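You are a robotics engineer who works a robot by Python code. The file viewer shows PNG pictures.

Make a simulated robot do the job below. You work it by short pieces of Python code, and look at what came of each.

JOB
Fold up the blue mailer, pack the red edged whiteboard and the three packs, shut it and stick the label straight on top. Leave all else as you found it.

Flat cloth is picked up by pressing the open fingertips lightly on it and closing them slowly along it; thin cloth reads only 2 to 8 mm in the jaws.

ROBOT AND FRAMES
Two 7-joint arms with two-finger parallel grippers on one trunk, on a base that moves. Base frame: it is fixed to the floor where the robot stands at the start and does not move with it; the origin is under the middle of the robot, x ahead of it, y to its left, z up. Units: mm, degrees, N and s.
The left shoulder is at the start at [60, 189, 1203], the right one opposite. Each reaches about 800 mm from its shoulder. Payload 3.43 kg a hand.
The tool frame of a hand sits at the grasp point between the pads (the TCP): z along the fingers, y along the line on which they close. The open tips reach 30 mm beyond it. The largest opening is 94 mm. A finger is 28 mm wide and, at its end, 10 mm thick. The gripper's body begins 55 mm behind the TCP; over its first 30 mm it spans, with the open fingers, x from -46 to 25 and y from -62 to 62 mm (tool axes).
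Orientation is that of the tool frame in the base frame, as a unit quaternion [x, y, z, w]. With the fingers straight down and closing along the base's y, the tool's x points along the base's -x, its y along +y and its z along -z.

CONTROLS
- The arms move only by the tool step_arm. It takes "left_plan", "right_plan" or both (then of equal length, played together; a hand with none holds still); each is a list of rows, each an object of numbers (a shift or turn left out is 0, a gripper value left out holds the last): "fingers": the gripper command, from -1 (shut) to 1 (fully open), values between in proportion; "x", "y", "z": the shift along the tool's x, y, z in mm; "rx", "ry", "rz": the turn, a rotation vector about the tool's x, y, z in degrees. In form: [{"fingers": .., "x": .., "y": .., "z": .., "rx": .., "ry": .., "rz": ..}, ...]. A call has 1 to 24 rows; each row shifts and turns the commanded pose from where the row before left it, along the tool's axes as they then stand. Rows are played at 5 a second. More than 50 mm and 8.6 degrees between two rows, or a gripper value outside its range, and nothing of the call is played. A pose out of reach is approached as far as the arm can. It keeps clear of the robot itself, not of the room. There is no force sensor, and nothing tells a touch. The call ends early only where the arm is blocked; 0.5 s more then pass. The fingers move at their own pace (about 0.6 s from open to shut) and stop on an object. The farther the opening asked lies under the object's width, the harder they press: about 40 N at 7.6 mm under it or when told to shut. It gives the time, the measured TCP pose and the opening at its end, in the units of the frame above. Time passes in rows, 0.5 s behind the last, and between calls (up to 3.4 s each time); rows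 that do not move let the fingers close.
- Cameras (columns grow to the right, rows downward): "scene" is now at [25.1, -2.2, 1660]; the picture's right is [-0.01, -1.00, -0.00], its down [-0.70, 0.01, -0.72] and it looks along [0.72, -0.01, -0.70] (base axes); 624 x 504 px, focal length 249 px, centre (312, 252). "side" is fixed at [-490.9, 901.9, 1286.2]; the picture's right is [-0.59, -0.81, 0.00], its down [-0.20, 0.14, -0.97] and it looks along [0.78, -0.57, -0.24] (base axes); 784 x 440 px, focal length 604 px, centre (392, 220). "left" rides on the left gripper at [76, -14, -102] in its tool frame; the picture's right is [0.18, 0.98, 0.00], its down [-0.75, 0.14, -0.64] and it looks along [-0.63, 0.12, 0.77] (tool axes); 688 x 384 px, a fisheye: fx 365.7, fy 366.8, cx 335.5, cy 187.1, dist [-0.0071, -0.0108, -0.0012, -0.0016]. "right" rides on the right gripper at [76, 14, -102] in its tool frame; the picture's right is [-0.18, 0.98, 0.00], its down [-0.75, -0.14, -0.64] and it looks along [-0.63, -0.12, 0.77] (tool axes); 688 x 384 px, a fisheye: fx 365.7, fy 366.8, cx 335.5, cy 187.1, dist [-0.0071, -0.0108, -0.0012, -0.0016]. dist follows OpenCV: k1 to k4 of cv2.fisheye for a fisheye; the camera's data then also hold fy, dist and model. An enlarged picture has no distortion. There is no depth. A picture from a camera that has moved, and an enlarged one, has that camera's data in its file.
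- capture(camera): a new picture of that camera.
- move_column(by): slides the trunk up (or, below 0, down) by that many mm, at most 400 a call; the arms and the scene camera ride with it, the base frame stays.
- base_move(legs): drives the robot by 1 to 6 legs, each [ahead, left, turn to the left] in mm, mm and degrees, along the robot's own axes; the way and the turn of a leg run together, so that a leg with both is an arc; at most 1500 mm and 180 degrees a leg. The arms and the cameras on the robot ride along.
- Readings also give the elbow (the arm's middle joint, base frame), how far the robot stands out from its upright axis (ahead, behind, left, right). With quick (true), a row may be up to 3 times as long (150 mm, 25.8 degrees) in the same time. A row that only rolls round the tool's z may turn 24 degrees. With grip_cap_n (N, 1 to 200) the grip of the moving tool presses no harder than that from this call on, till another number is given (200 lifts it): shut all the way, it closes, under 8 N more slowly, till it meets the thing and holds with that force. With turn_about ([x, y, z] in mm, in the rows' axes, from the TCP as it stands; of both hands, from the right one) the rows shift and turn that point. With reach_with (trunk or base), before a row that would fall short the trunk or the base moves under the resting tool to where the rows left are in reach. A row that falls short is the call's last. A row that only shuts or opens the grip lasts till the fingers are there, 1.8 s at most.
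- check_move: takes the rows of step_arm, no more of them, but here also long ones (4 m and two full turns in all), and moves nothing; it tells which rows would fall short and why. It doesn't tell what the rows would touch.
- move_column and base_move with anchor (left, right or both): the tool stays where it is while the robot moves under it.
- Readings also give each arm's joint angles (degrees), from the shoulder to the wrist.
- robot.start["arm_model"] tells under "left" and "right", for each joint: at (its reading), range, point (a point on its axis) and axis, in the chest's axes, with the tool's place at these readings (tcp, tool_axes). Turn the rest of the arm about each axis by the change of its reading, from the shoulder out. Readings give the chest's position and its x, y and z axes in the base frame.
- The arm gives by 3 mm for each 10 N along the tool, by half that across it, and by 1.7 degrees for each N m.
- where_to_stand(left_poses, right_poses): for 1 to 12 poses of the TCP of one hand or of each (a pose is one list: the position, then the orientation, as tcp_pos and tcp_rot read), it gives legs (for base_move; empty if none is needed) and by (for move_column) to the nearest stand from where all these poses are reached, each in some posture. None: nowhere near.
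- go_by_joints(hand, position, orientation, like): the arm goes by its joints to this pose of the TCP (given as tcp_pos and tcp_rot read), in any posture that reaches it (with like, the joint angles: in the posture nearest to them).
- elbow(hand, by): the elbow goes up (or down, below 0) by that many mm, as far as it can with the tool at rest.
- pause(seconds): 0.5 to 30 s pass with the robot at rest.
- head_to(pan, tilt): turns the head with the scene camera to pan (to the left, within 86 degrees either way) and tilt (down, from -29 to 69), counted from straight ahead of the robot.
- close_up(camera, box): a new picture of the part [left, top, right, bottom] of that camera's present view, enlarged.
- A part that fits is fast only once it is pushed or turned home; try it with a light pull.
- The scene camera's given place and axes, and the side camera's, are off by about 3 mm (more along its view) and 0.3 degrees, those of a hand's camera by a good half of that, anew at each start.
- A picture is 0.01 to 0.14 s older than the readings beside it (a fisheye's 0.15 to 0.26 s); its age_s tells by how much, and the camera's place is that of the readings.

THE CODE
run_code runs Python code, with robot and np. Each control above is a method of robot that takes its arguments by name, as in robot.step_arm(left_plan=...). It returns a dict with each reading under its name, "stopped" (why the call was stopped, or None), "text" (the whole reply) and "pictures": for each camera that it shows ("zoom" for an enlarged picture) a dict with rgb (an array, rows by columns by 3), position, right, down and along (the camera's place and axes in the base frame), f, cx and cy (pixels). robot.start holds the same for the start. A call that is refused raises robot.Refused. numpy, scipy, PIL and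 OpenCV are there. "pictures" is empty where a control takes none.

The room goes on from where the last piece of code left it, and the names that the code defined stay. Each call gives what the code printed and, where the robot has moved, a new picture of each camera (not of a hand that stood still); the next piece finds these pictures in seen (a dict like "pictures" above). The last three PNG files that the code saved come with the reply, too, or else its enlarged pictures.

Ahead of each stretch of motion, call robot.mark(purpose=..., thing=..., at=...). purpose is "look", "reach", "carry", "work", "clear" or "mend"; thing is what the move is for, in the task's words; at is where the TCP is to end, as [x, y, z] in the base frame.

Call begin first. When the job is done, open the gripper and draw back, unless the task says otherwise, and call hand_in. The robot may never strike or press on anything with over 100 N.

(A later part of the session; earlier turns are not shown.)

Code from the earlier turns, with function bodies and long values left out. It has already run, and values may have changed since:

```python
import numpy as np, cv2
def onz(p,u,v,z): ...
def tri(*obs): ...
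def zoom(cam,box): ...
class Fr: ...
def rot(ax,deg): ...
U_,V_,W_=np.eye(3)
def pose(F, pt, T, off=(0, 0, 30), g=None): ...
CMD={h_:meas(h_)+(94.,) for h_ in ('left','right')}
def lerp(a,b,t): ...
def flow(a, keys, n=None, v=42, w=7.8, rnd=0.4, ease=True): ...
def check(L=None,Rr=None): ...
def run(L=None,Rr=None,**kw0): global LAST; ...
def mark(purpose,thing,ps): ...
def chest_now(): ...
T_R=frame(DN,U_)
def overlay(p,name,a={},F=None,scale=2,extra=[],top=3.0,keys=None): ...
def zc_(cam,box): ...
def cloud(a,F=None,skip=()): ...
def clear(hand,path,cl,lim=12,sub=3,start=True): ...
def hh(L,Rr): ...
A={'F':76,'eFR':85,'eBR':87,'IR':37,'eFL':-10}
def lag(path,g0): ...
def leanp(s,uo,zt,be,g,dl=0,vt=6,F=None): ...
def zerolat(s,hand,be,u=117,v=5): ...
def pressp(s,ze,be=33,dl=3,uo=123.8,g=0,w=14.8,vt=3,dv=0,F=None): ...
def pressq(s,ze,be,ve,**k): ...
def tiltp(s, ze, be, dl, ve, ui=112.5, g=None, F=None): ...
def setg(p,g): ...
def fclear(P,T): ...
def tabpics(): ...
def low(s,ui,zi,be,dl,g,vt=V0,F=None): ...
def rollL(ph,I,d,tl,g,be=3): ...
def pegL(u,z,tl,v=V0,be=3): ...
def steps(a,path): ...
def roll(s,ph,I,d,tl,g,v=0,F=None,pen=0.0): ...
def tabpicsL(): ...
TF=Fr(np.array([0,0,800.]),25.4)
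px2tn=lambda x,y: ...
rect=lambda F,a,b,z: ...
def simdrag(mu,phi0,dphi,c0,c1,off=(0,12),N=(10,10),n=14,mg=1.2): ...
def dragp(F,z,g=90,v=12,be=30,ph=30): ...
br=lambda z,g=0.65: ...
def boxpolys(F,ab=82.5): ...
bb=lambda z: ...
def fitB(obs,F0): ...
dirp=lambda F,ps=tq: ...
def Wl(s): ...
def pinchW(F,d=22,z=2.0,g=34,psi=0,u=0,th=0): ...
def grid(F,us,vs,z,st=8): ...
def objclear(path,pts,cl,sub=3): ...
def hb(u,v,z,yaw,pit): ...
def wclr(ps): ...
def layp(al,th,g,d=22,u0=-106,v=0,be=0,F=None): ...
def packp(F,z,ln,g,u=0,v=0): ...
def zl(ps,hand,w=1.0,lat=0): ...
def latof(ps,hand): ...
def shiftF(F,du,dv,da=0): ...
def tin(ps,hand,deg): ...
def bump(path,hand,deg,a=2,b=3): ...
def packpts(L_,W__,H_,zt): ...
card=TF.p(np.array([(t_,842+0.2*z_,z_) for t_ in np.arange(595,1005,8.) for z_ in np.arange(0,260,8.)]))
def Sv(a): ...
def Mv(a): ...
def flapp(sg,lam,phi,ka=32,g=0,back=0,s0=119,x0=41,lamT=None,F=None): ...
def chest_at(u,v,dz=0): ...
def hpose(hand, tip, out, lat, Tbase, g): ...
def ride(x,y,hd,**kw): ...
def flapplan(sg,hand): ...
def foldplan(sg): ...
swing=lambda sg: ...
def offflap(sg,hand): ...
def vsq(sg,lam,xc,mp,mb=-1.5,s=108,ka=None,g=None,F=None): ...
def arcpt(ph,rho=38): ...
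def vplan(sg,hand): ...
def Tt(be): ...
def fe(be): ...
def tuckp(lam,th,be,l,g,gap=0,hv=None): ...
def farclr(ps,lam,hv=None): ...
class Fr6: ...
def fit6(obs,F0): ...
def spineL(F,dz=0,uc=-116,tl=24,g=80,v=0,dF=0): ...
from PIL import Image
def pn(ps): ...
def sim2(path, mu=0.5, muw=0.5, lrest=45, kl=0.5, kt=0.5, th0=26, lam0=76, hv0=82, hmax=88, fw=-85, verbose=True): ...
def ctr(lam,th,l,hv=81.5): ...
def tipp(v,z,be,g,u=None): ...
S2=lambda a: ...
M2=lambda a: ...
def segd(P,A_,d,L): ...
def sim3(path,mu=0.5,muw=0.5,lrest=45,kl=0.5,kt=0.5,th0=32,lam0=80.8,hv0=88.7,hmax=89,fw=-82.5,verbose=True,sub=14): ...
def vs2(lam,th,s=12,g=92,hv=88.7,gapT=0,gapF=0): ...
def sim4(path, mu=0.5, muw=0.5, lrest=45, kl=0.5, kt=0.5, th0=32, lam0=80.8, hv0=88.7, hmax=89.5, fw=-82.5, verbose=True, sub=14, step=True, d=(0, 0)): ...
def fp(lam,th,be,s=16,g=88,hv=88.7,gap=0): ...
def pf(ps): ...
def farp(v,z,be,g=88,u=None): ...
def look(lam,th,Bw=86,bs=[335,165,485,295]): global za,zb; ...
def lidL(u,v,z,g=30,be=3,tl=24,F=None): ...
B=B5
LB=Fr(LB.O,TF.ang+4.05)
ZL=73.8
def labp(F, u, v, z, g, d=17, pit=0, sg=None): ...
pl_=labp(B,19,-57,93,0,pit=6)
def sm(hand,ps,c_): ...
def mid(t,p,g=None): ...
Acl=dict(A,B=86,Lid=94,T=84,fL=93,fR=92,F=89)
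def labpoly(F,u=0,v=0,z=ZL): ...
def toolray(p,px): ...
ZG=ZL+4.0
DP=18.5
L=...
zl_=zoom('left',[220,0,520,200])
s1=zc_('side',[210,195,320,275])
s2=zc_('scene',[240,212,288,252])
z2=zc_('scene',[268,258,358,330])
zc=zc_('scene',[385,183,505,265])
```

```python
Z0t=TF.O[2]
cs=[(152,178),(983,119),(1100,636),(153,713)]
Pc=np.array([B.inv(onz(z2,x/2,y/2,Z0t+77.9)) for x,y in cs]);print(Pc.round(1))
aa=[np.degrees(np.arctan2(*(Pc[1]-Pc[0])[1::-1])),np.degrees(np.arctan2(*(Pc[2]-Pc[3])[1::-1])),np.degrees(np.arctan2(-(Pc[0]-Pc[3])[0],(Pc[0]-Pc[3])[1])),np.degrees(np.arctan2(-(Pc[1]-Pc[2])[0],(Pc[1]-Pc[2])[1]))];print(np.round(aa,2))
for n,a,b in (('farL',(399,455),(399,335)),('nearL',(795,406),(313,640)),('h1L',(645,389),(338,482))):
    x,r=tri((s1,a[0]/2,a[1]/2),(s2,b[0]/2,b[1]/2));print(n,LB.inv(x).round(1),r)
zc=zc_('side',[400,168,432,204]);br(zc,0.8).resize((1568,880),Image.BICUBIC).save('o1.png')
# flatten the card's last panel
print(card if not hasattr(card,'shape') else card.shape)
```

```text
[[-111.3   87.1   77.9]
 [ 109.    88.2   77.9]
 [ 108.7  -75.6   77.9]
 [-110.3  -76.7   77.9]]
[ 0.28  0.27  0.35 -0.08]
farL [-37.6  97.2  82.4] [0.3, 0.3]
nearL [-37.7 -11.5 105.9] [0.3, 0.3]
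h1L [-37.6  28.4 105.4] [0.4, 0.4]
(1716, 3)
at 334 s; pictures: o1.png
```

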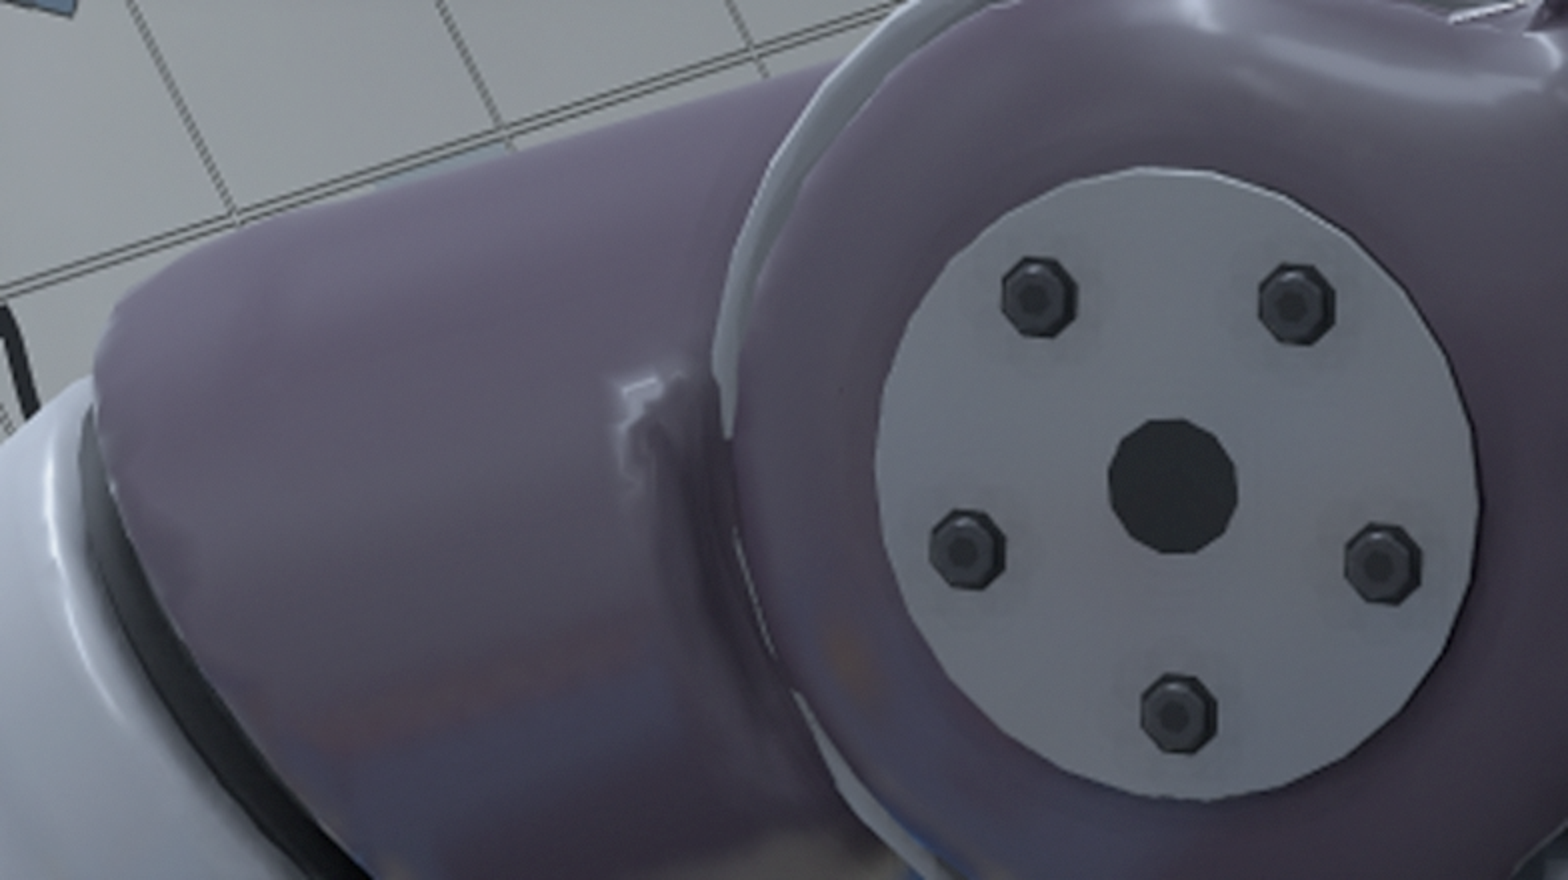

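```python
B=Fr(B.O+B.d((-1,0,0)),B.ang+0.25);CL=cloud(Acl,F=B)
cl=CMD['left'];UL=19;VN=-46.5
hov=labp(B,UL,VN,117,0,d=DP)
keys=[labp(LB,8,-45,150,0,d=DP),labp(B,-70,85,172,0,d=DP),labp(B,UL-3,VN+2,160,0,d=DP),hov]
L=flow(cl,keys,v=34,w=7);print(len(L),steps(cl,L))
clear('left',L,CL,lim=30);t_=check(L);hh(L,None)
print([sm('left',p,chest_now()) for p in L[::4]+[L[-1]]])
```

```text
14 [(17, 0.0), (31, 0.0), (31, 0.2), (32, 0.2), (32, 0.2), (32, 0.2), (32, 0.2), (32, 0.1), (32, 0.0), (32, 0.0), (32, 0.0), (31, 0.0), (30, 0.0), (14, 0.0)]
left near: {('body', 'B'): (28.9, 4), ('body', 'SL'): (27.5, 4), ('body', 'IL'): (28.9, 4), ('body', 'F'): (19.1, 12), ('body', 'Lid'): (28.9, 12), ('body', 'T'): (28.7, 13), ('fin-', 'F'): (24.0, 13), ('fin-', 'Lid'): (24.2, 13), ('fin-', 'T'): (24.2, 13), ('tip-', 'Lid'): (29.2, 13)}
CHECK: every row is in reach
hand-hand min 77 at 12
[(11, [4.0, 67.0, 52.0, 7.0, -21.0, -38.0, -74.0], [4.0, 91.0, -21.0, 75.0, -15.0, -55.0, -81.0]), (17, [-4.0, 31.0, 94.0, 8.0, -4.0, -42.0, -87.0], [-4.0, 75.0, -23.0, 110.0, -3.0, -72.0, -89.0]), (14, [-20.0, 11.0, 92.0, 47.0, 15.0, -61.0, -98.0], [-20.0, 57.0, 3.0, 116.0, 13.0, -86.0, -91.0]), (13, [-37.0, 15.0, 90.0, 57.0, 32.0, -75.0, -99.0], [-37.0, 58.0, 13.0, 115.0, 31.0, -95.0, -87.0]), (14, [-38.0, 18.0, 92.0, 52.0, 32.0, -75.0, -99.0], [-38.0, 66.0, 3.0, 119.0, 31.0, -97.0, -86.0])]
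at 334 s; pictures: scene, side
```

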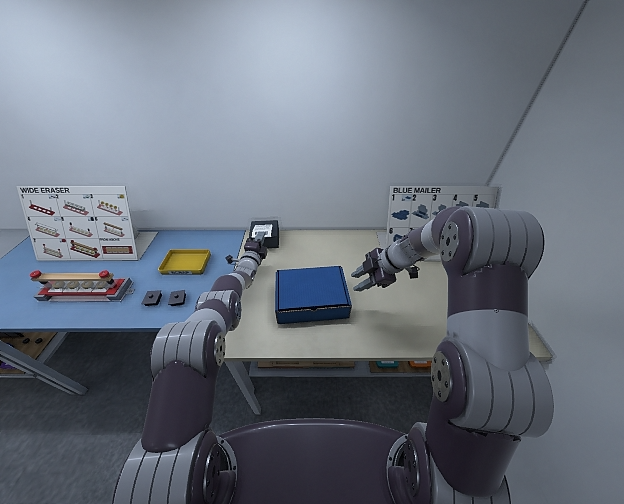

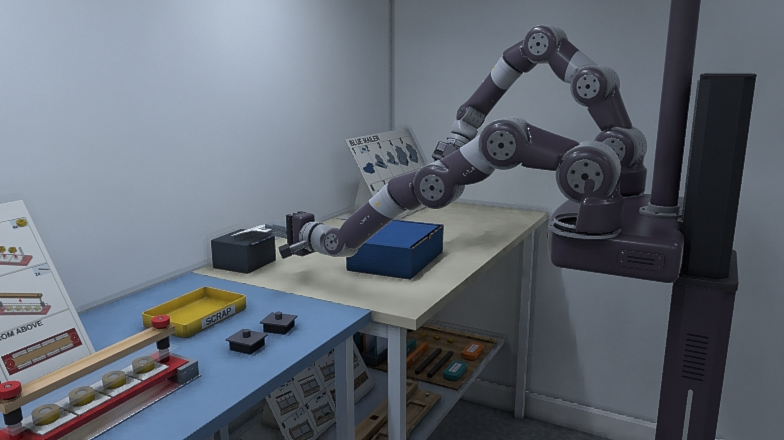

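```python
hov=labp(B,UL,VN,120,0,d=DP)
keys[-1]=labp(B,UL,VN,128,0,d=DP)
L=flow(cl,keys,v=34,w=7,ease=False,n=13);L=[lerp(cl,L[0],0.45)]+L+[lerp(L[-1],hov,0.75),hov]
print(steps(cl,L))
mark('carry','label',labp(B,UL,VN,97,0,d=DP))
run(L)
z2=zc_('scene',[268,245,358,325]);z1=zc_('side',[335,195,465,285])
for i,z in enumerate((z1,z2)): br(z,0.85).resize((z['rgb'].shape[1]*2,z['rgb'].shape[0]*2),Image.BICUBIC).save(f'o{i+1}.png')
zc=zc_('side',[400,170,430,202]);br(zc,0.8).resize((1568,880),Image.BICUBIC).save('o3.png')
```

```text
[(14, 0.0), (17, 0.0), (30, 0.1), (31, 0.2), (31, 0.2), (31, 0.2), (31, 0.2), (31, 0.1), (31, 0.1), (31, 0.0), (31, 0.0), (31, 0.0), (30, 0.0), (30, 0.0), (6, 0.0), (2, 0.0)]
left tip(box) [ 21.66 -30.3  117.44] err [ 2.62 -2.29 -2.6 ] rot err [ 0.12  0.14 -0.08] grip 0.1 q [-38.0, 21.4, 84.0, 60.8, 31.8, -78.2, -97.3]
right tip(box) [129.49 -60.79 159.05] err [ 1.63  1.69 -0.14] rot err [-0.19  0.15  0.11] grip 33.5 q [8.6, 24.9, 16.8, 97.0, -131.7, -43.2, 36.9]
t 337.7 chest [204.8, -229.5, 1100.7]
at 338 s; pictures: scene, left, side, o1.png, o2.png, o3.png
```

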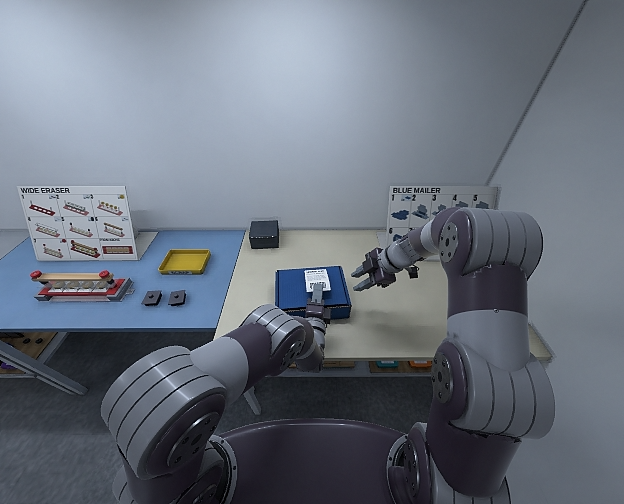

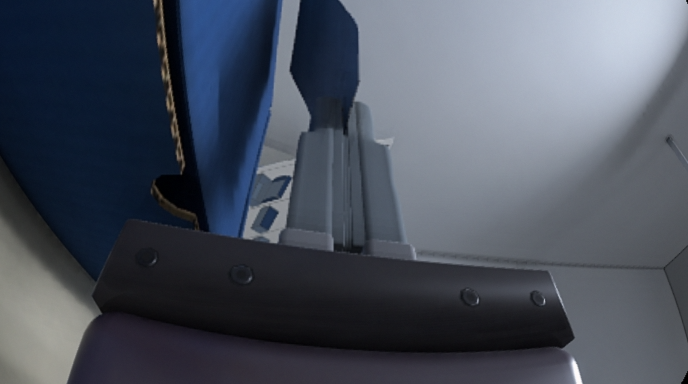

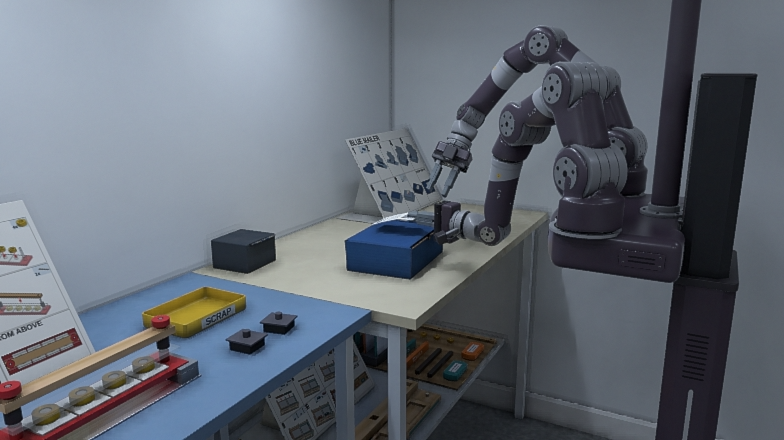

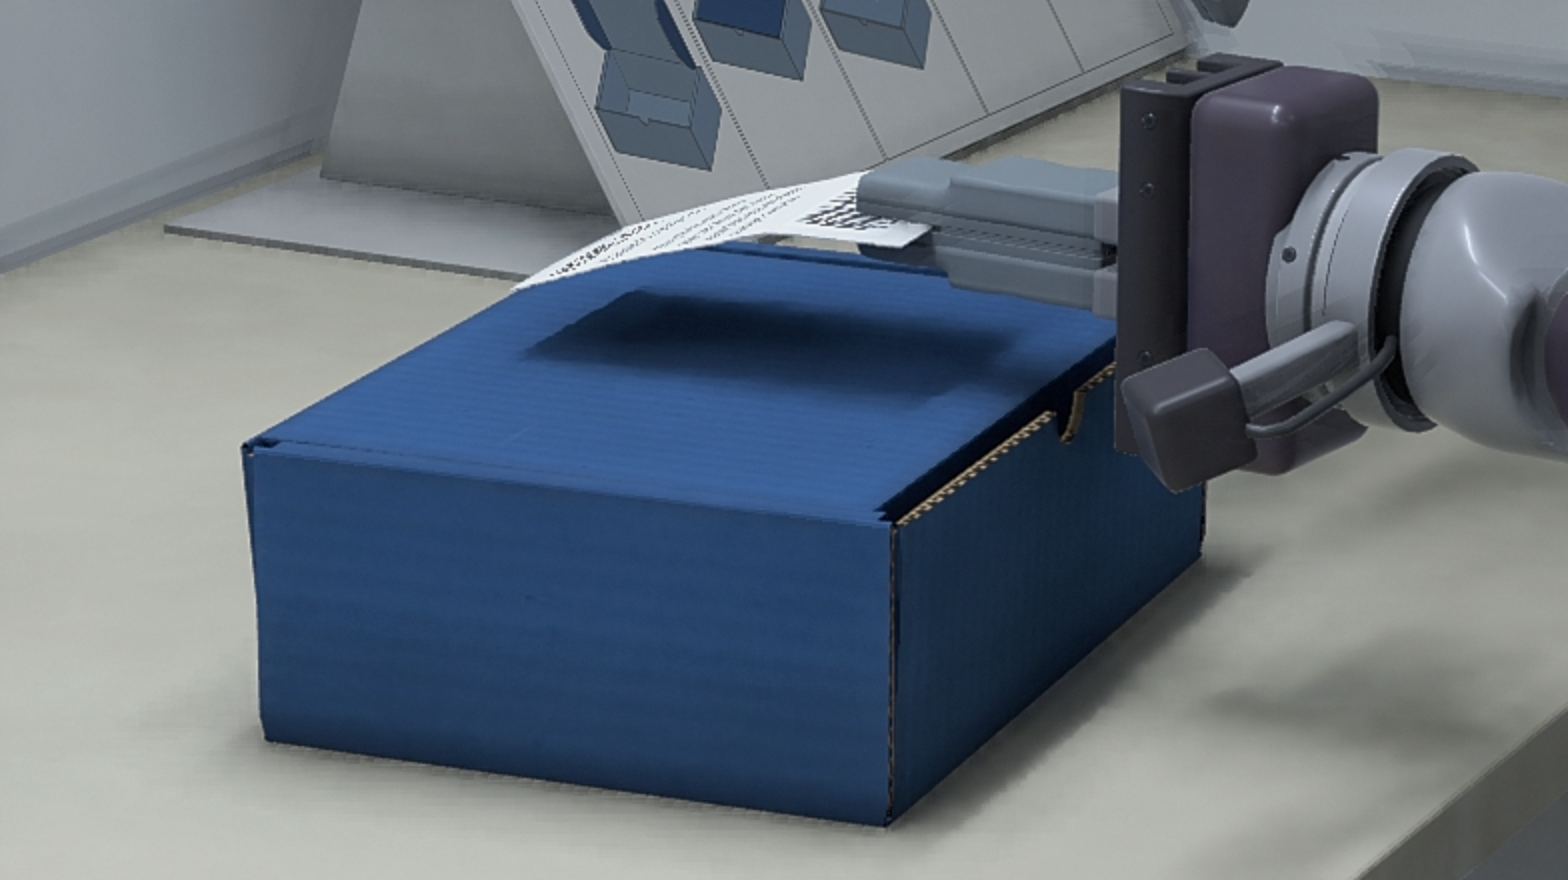

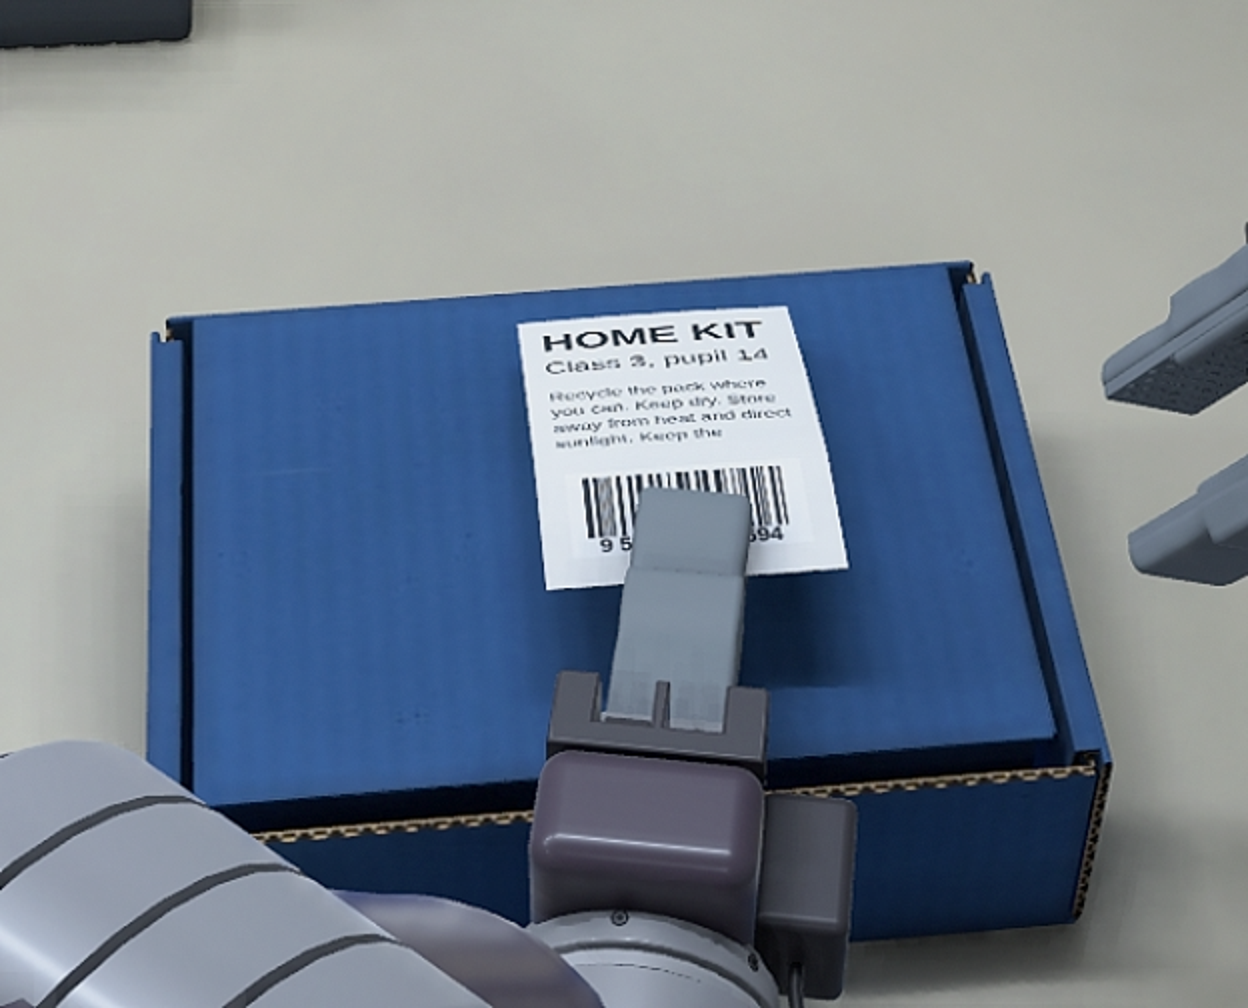

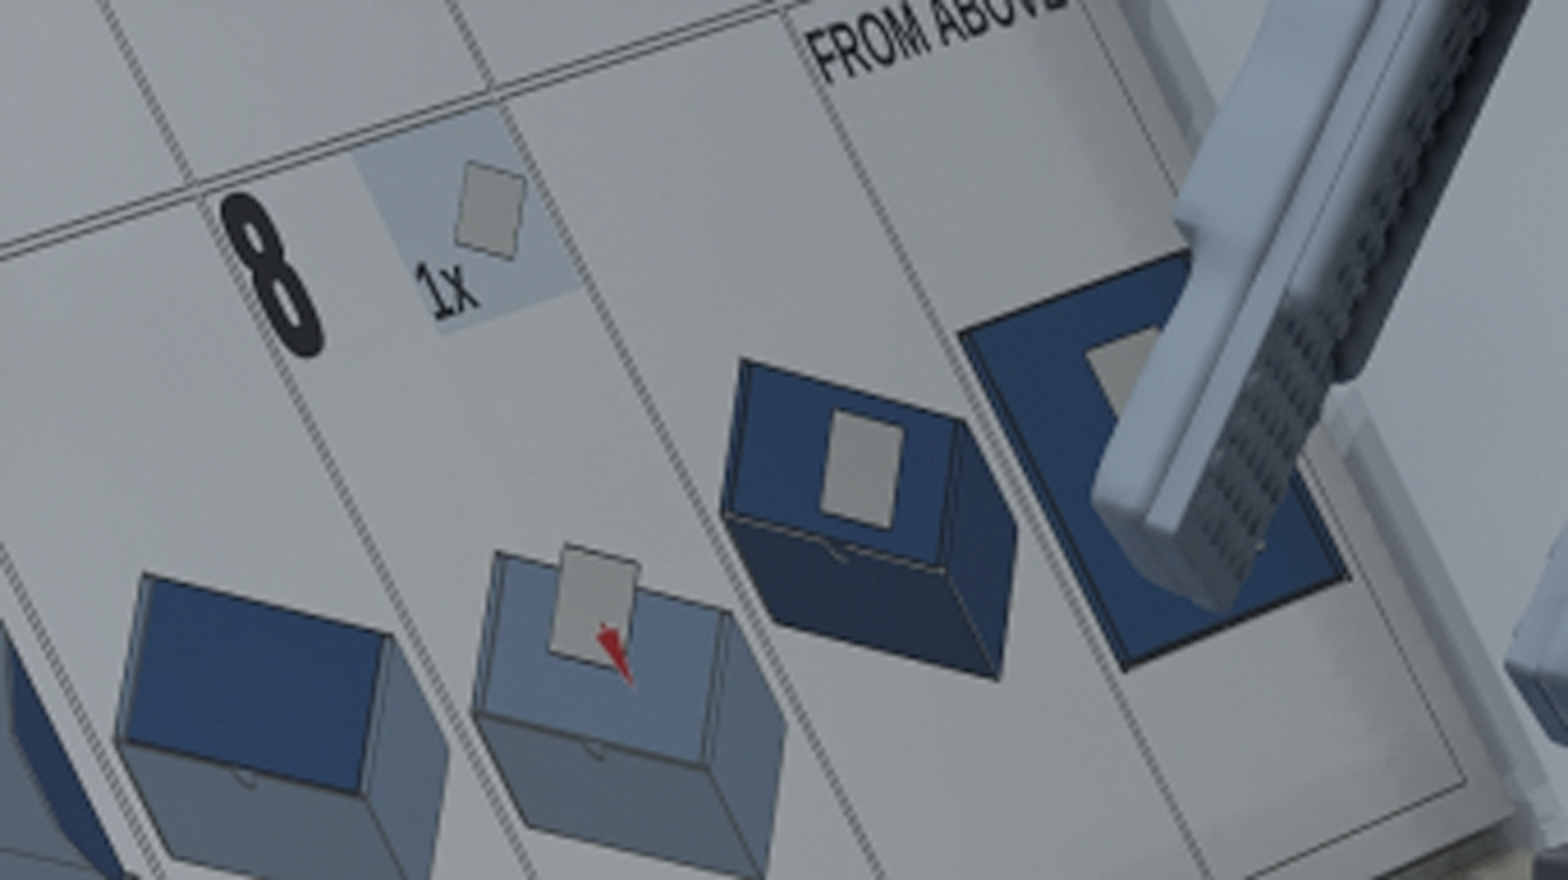

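```python
xf,r=tri((z1,510/2,291/2),(z2,517/2,324/2));print('farL',B.inv(xf).round(1),r)
xn,r=tri((z1,903/2,246/2),(z2,546/2,590/2));print('nearL',B.inv(xn).round(1),r)
fr=onz(z2,788/2,306/2,xf[2]);nr=onz(z2,848/2,568/2,xn[2]);fl=onz(z2,517/2,324/2,xf[2]);nl=onz(z2,546/2,590/2,xn[2])
Pq=np.array([B.inv(p) for p in (fl,fr,nr,nl)]);print(Pq.round(1))
def angs(Pc): return np.round([np.degrees(np.arctan2(*(Pc[1]-Pc[0])[1::-1])),np.degrees(np.arctan2(*(Pc[2]-Pc[3])[1::-1])),np.degrees(np.arctan2(-(Pc[0]-Pc[3])[0],(Pc[0]-Pc[3])[1])),np.degrees(np.arctan2(-(Pc[1]-Pc[2])[0],(Pc[1]-Pc[2])[1]))],2)
print(angs(Pq))
print([B.inv(onz(z2,x/2,y/2,Z0t+77.9)).round(1) for x,y in ((192,319),(947,266),(1056,738),(208,807))])
print('lid corner z',B.inv(tri((z1,279/2,440/2),(z2,192/2,319/2))[0]))
```

```text
farL [-17.7  62.2  94.8] [0.3, 0.3]
nearL [-17.9 -48.3 117.9] [0.5, 0.5]
[[-17.7  62.7  94.8]
 [ 59.   62.1  94.8]
 [ 58.5 -48.  117.9]
 [-18.  -47.6 117.9]]
[-0.4  -0.32 -0.14 -0.3 ]
[array([-110.3,   88.6,   77.9]), array([110.3,  88.4,  77.9]), array([110. , -76.7,  77.9]), array([-106.1,  -76.6,   77.9])]
lid corner z [-109.76   85.51   77.48]
at 338 s; pictures: none, as the robot has not moved
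```

```python
def pressR(u,v,z,g=10,be=22,tl=22): return pose(B,(u,v,z),rot(U_,be)@rot(V_,tl)@T_R,off=(13,g/2+6,25.5),g=g)
Bl=Fr(B.p((UL,VN,0)),B.ang+0.25)
lp=lambda v,z,g=0,u=0:labp(Bl,u,v,z,g,d=DP)
cl=CMD['left'];cr=CMD['right']
L=[lp(0.1,117),lp(0.3,112),lp(0.4,107),lp(0.4,103.5),lp(0.2,100.5),lp(0,98.5),lp(0,98)]
Rr=flow(cr,[pressR(62,30,135,14),pressR(20,47,108,10)],n=7,ease=False)
Rr[0]=lerp(cr,Rr[0],0.6)
Rr+=[pressR(20,47,95),pressR(20,47,86),pressR(20,47,81),pressR(20,47,78.5),pressR(20,47,78.5)]
print(steps(cr,Rr));t_=check(L,Rr);hh(L,Rr)
print([sm('right',p,chest_now()) for p in (Rr[3],Rr[-1],pressR(20,-34,78.5))])
clear('left',L,CL,lim=10);clear('right',Rr[:8],CL,lim=10)
```

```text
[(16, 1.0), (37, 2.3), (26, 1.6), (26, 1.6), (26, 1.4), (26, 0.3), (26, 0.0), (13, 0.0), (9, 0.0), (5, 0.0), (2, 0.0), (0, 0.0)]
CHECK: every row is in reach
hand-hand min 30 at 10
[(15, [-3.0, 15.0, 88.0, 4.0, -151.0, -57.0, 72.0], [-3.0, 39.0, 7.0, 88.0, -135.0, -34.0, 49.0]), (13, [-11.0, 33.0, 74.0, 5.0, -153.0, -47.0, 76.0], [-11.0, 54.0, 2.0, 80.0, -134.0, -28.0, 53.0]), (14, [-12.0, 5.0, 91.0, 28.0, -146.0, -36.0, 68.0], [-12.0, 42.0, 5.0, 103.0, -106.0, -20.0, 23.0])]
left near: {('fin-', 'F'): (5.0, 6), ('fin-', 'Lid'): (5.2, 6), ('fin-', 'T'): (5.2, 6)}
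right near: {}
at 338 s; pictures: scene, side
```

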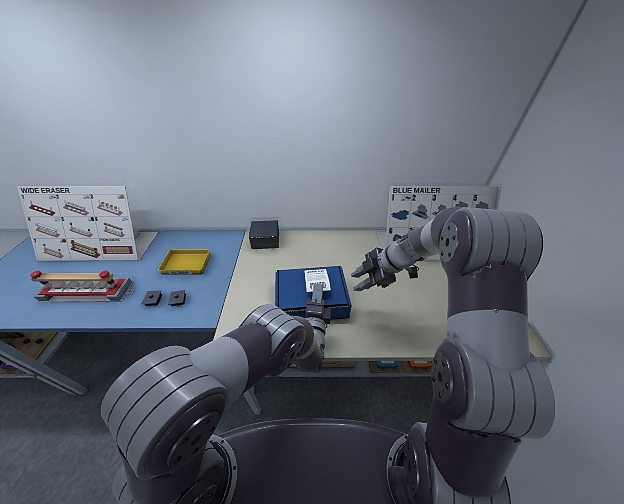

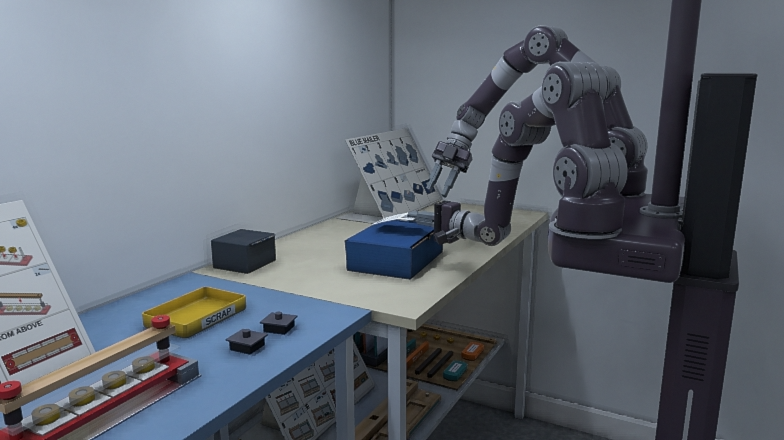

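```python
Rr=flow(cr,[pressR(62,30,135,14),pressR(20,47,112,10),pressR(20,47,92,10)],n=8)+[pressR(20,47,85),pressR(20,47,80.5),pressR(20,47,78.5),pressR(20,47,78.5)]
print(steps(cr,Rr))
mark('carry','label: lay its far end on the lid and press it',Rr[-1])
run(L,Rr)
def lk():
    global z1,z2
    z2=zc_('scene',[268,245,358,325]);z1=zc_('side',[335,195,465,285])
    for i,z in enumerate((z1,z2)): br(z,0.85).resize((z['rgb'].shape[1]*2,z['rgb'].shape[0]*2),Image.BICUBIC).save(f'o{i+1}.png')
lk()
```

```text
[(16, 1.0), (29, 1.8), (29, 1.8), (29, 1.8), (28, 1.6), (28, 0.4), (27, 0.0), (13, 0.0), (7, 0.0), (4, 0.0), (2, 0.0), (0, 0.0)]
left tip(box) [ 20.62 -27.07  94.93] err [ 1.68  0.94 -3.  ] rot err [-0.15 -0.07 -0.04] grip 0.1 q [-38.0, 27.5, 83.1, 56.7, 32.2, -79.0, -96.7]
right tip(box) [ 5.42 56.88 87.67] err [-0.68 -0.04  4.34] rot err [0.09 0.23 0.3 ] grip 9.0 q [-10.6, 48.6, 11.6, 74.3, -135.2, -29.1, 54.3]
t 340.2 chest [204.3, -229.2, 1100.8]
at 340 s; pictures: scene, right, left, side, o1.png, o2.png
```

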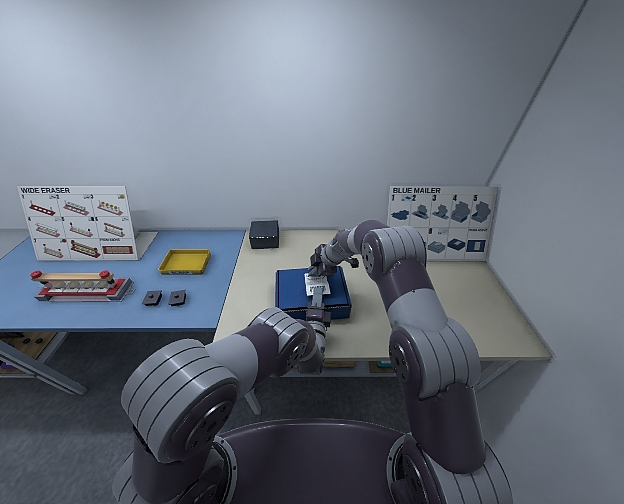

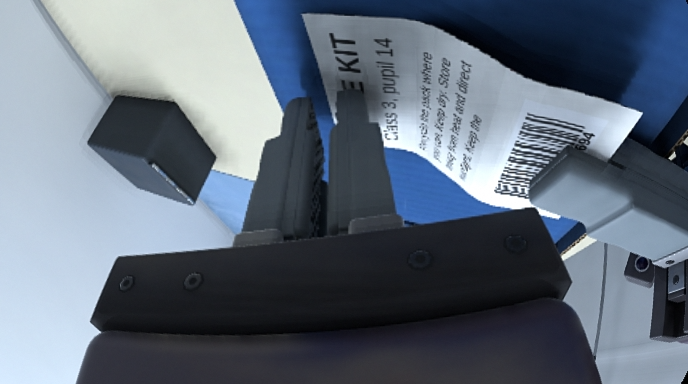

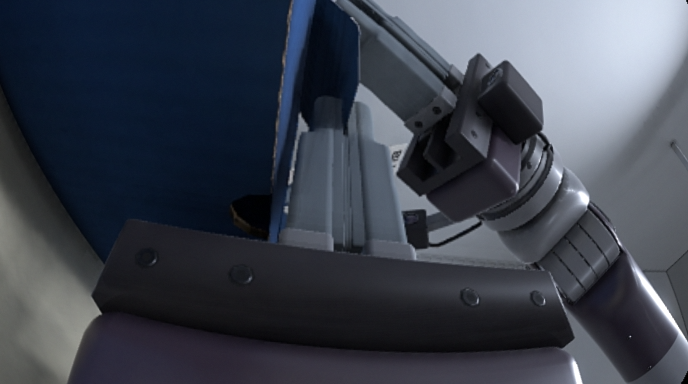

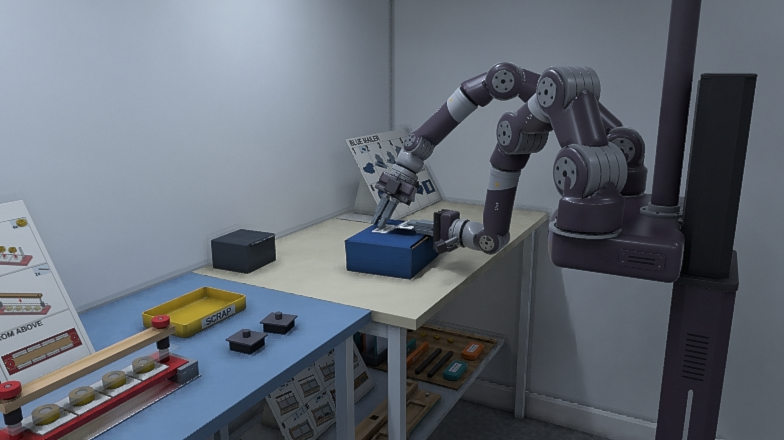

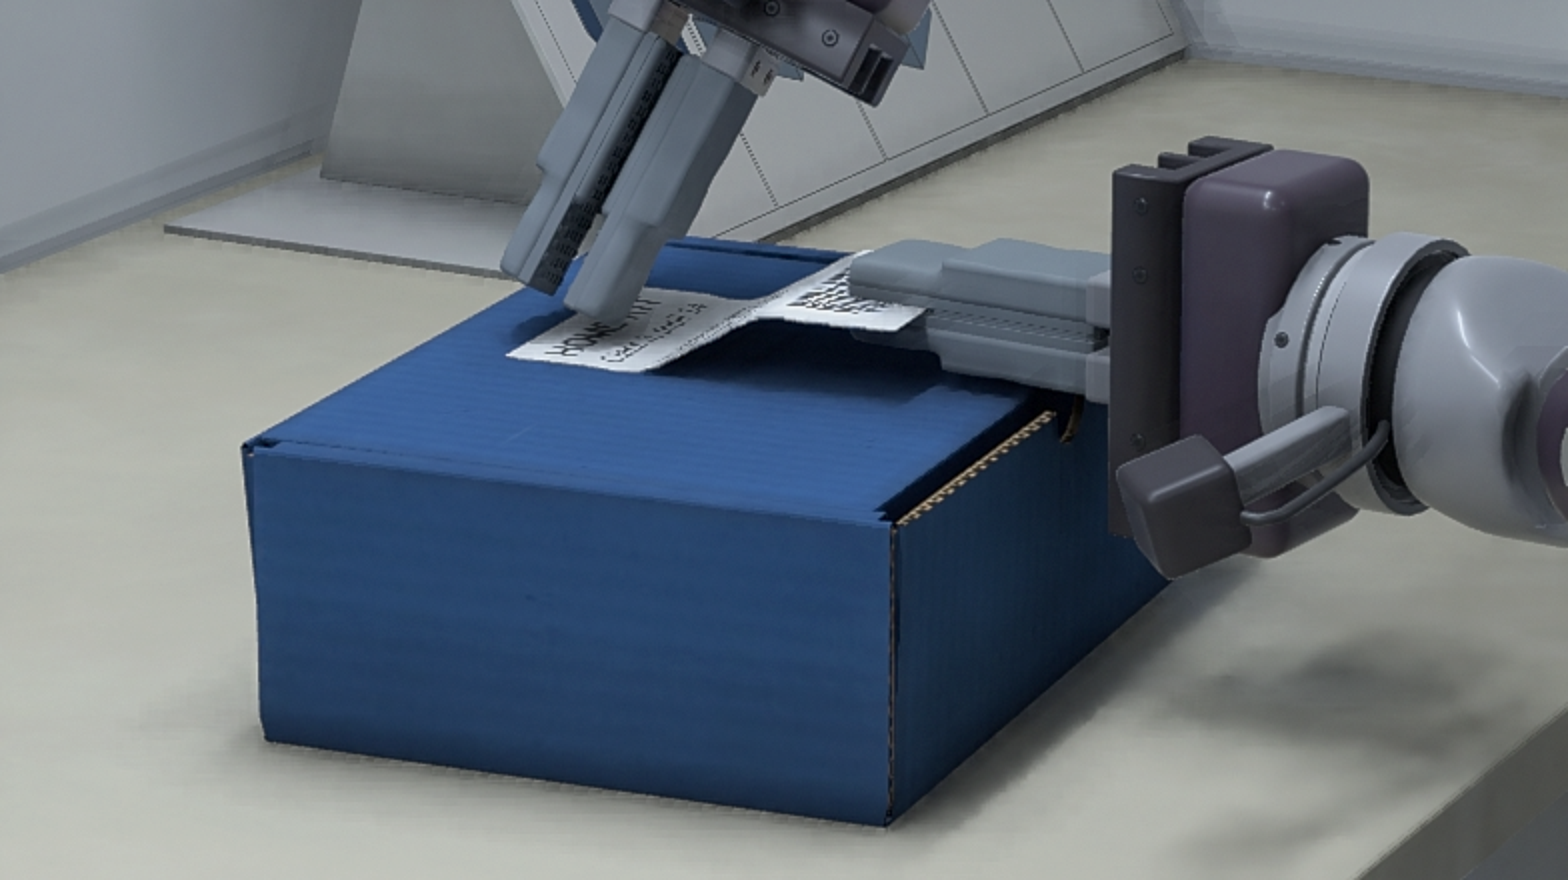

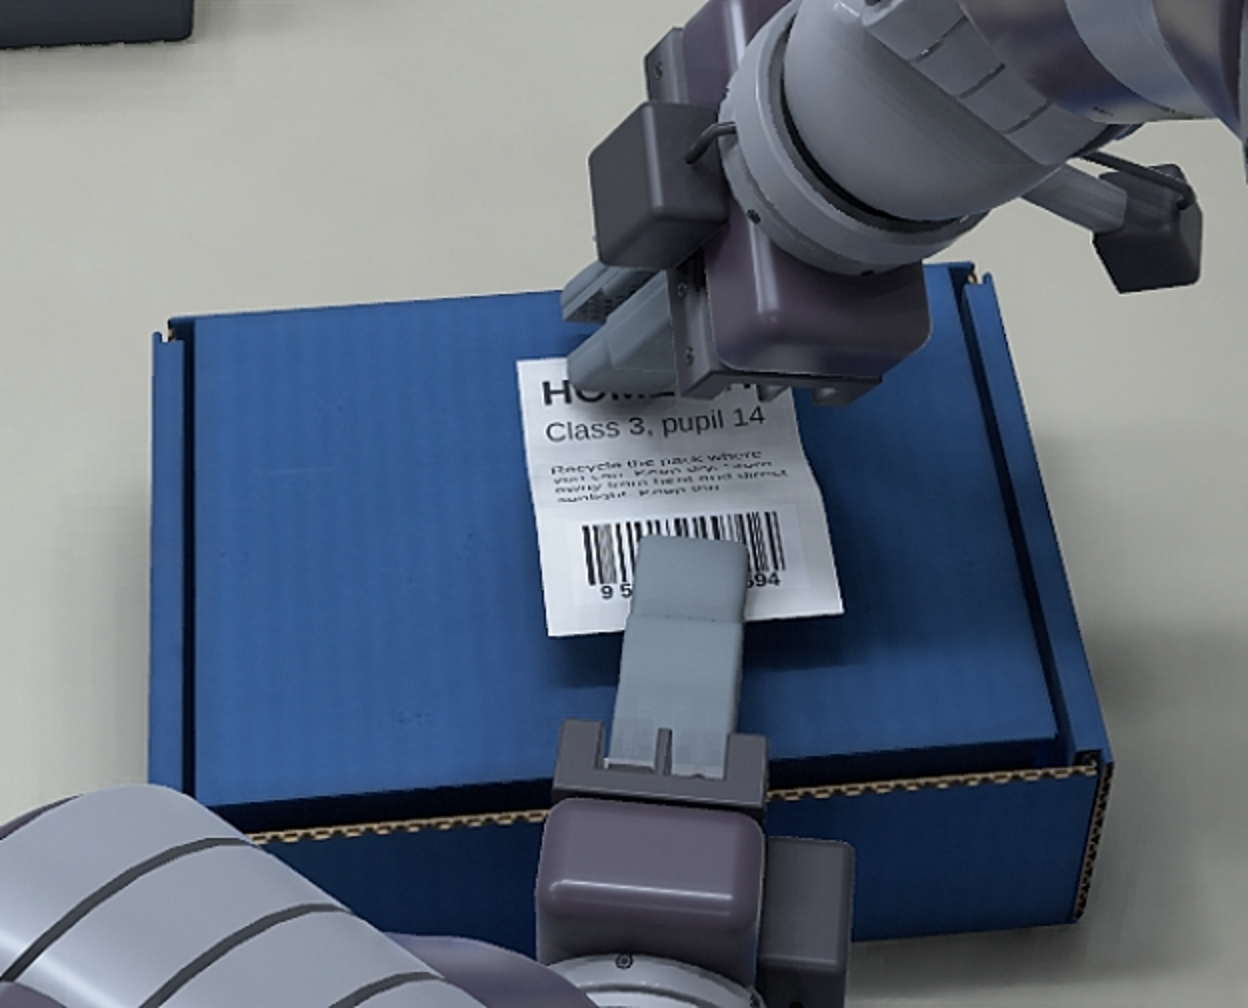

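```python
cl=CMD['left']
L=[lp(0,100.5,5),lp(0,103.5,10),lp(-3,104.5,12),lp(-14,105,12),lp(-28,105.5,12),lp(-40,107,12)]
fin=labp(B,-185,-55,160,60,d=DP,pit=32)
L2=flow(L[-1],[labp(B,5,-92,135,20,d=DP,pit=5),labp(B,-80,-85,160,45,d=DP,pit=18),fin],v=36,w=7,ease=False)
L2=[lerp(L[-1],L2[0],0.5)]+L2[:-1]+[lerp(L2[-2],L2[-1],0.7),L2[-1]]
LL=L+L2
print(steps(cl,LL));t_=check(LL);hh(LL,None);clear('left',LL,CL,lim=12)
```

```text
[(2, 0.0), (3, 0.0), (3, 0.0), (11, 0.0), (14, 0.0), (12, 0.0), (16, 2.6), (16, 2.6), (33, 4.9), (33, 4.7), (33, 4.6), (33, 4.3), (33, 4.2), (23, 2.9), (10, 1.3)]
CHECK: every row is in reach
hand-hand min 21 at 2
left near: {('fin-', 'F'): (5.0, 0), ('tip-', 'Lid'): (10.2, 0), ('fin-', 'Lid'): (5.2, 0), ('fin-', 'T'): (5.2, 0), ('tip-', 'T'): (11.3, 4), ('tip-', 'F'): (11.5, 4)}
at 340 s; pictures: scene, side
```

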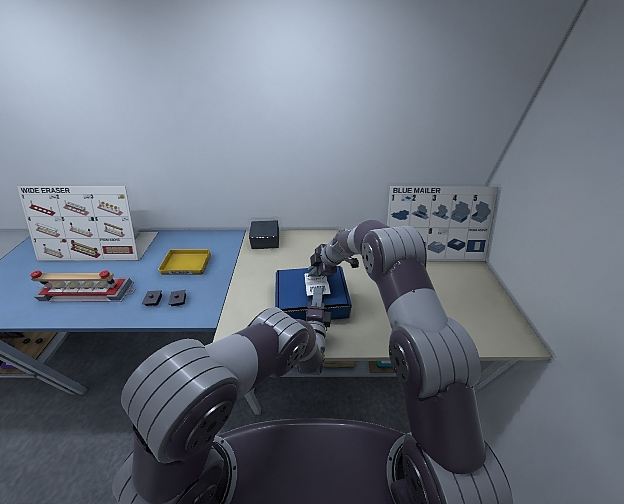

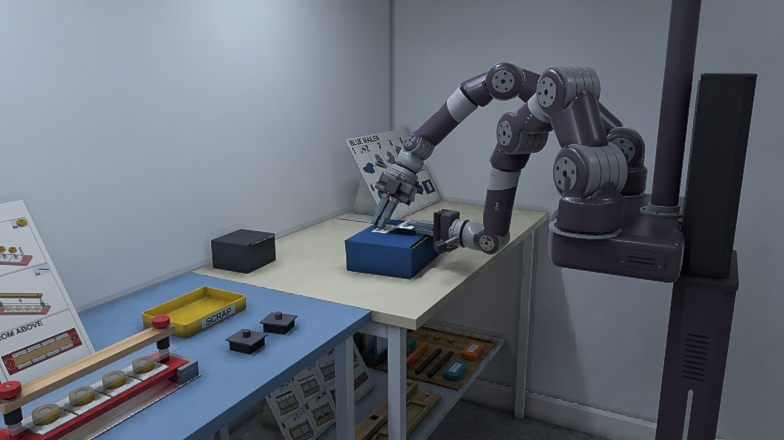

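```python
LL=lag(LL,0)+[LL[-1]]
mark('clear','label',LL[-1])
run(LL)
lk()
```

```text
left tip(box) [-183.6   -39.73  147.91] err [ 1.41 -0.34 -2.15] rot err [-0.29  0.18 -0.09] grip 60.3 q [4.7, -6.4, 62.8, 106.9, -17.4, -42.4, -76.9]
right tip(box) [ 5.77 57.13 87.49] err [-0.53  0.22  4.24] rot err [ 0.07 -0.19  0.28] grip 8.9 q [-10.6, 46.4, 17.5, 69.9, -136.2, -29.5, 55.3]
t 344.7 chest [203.5, -227.7, 1102.9]
at 345 s; pictures: scene, left, side, o1.png, o2.png
```

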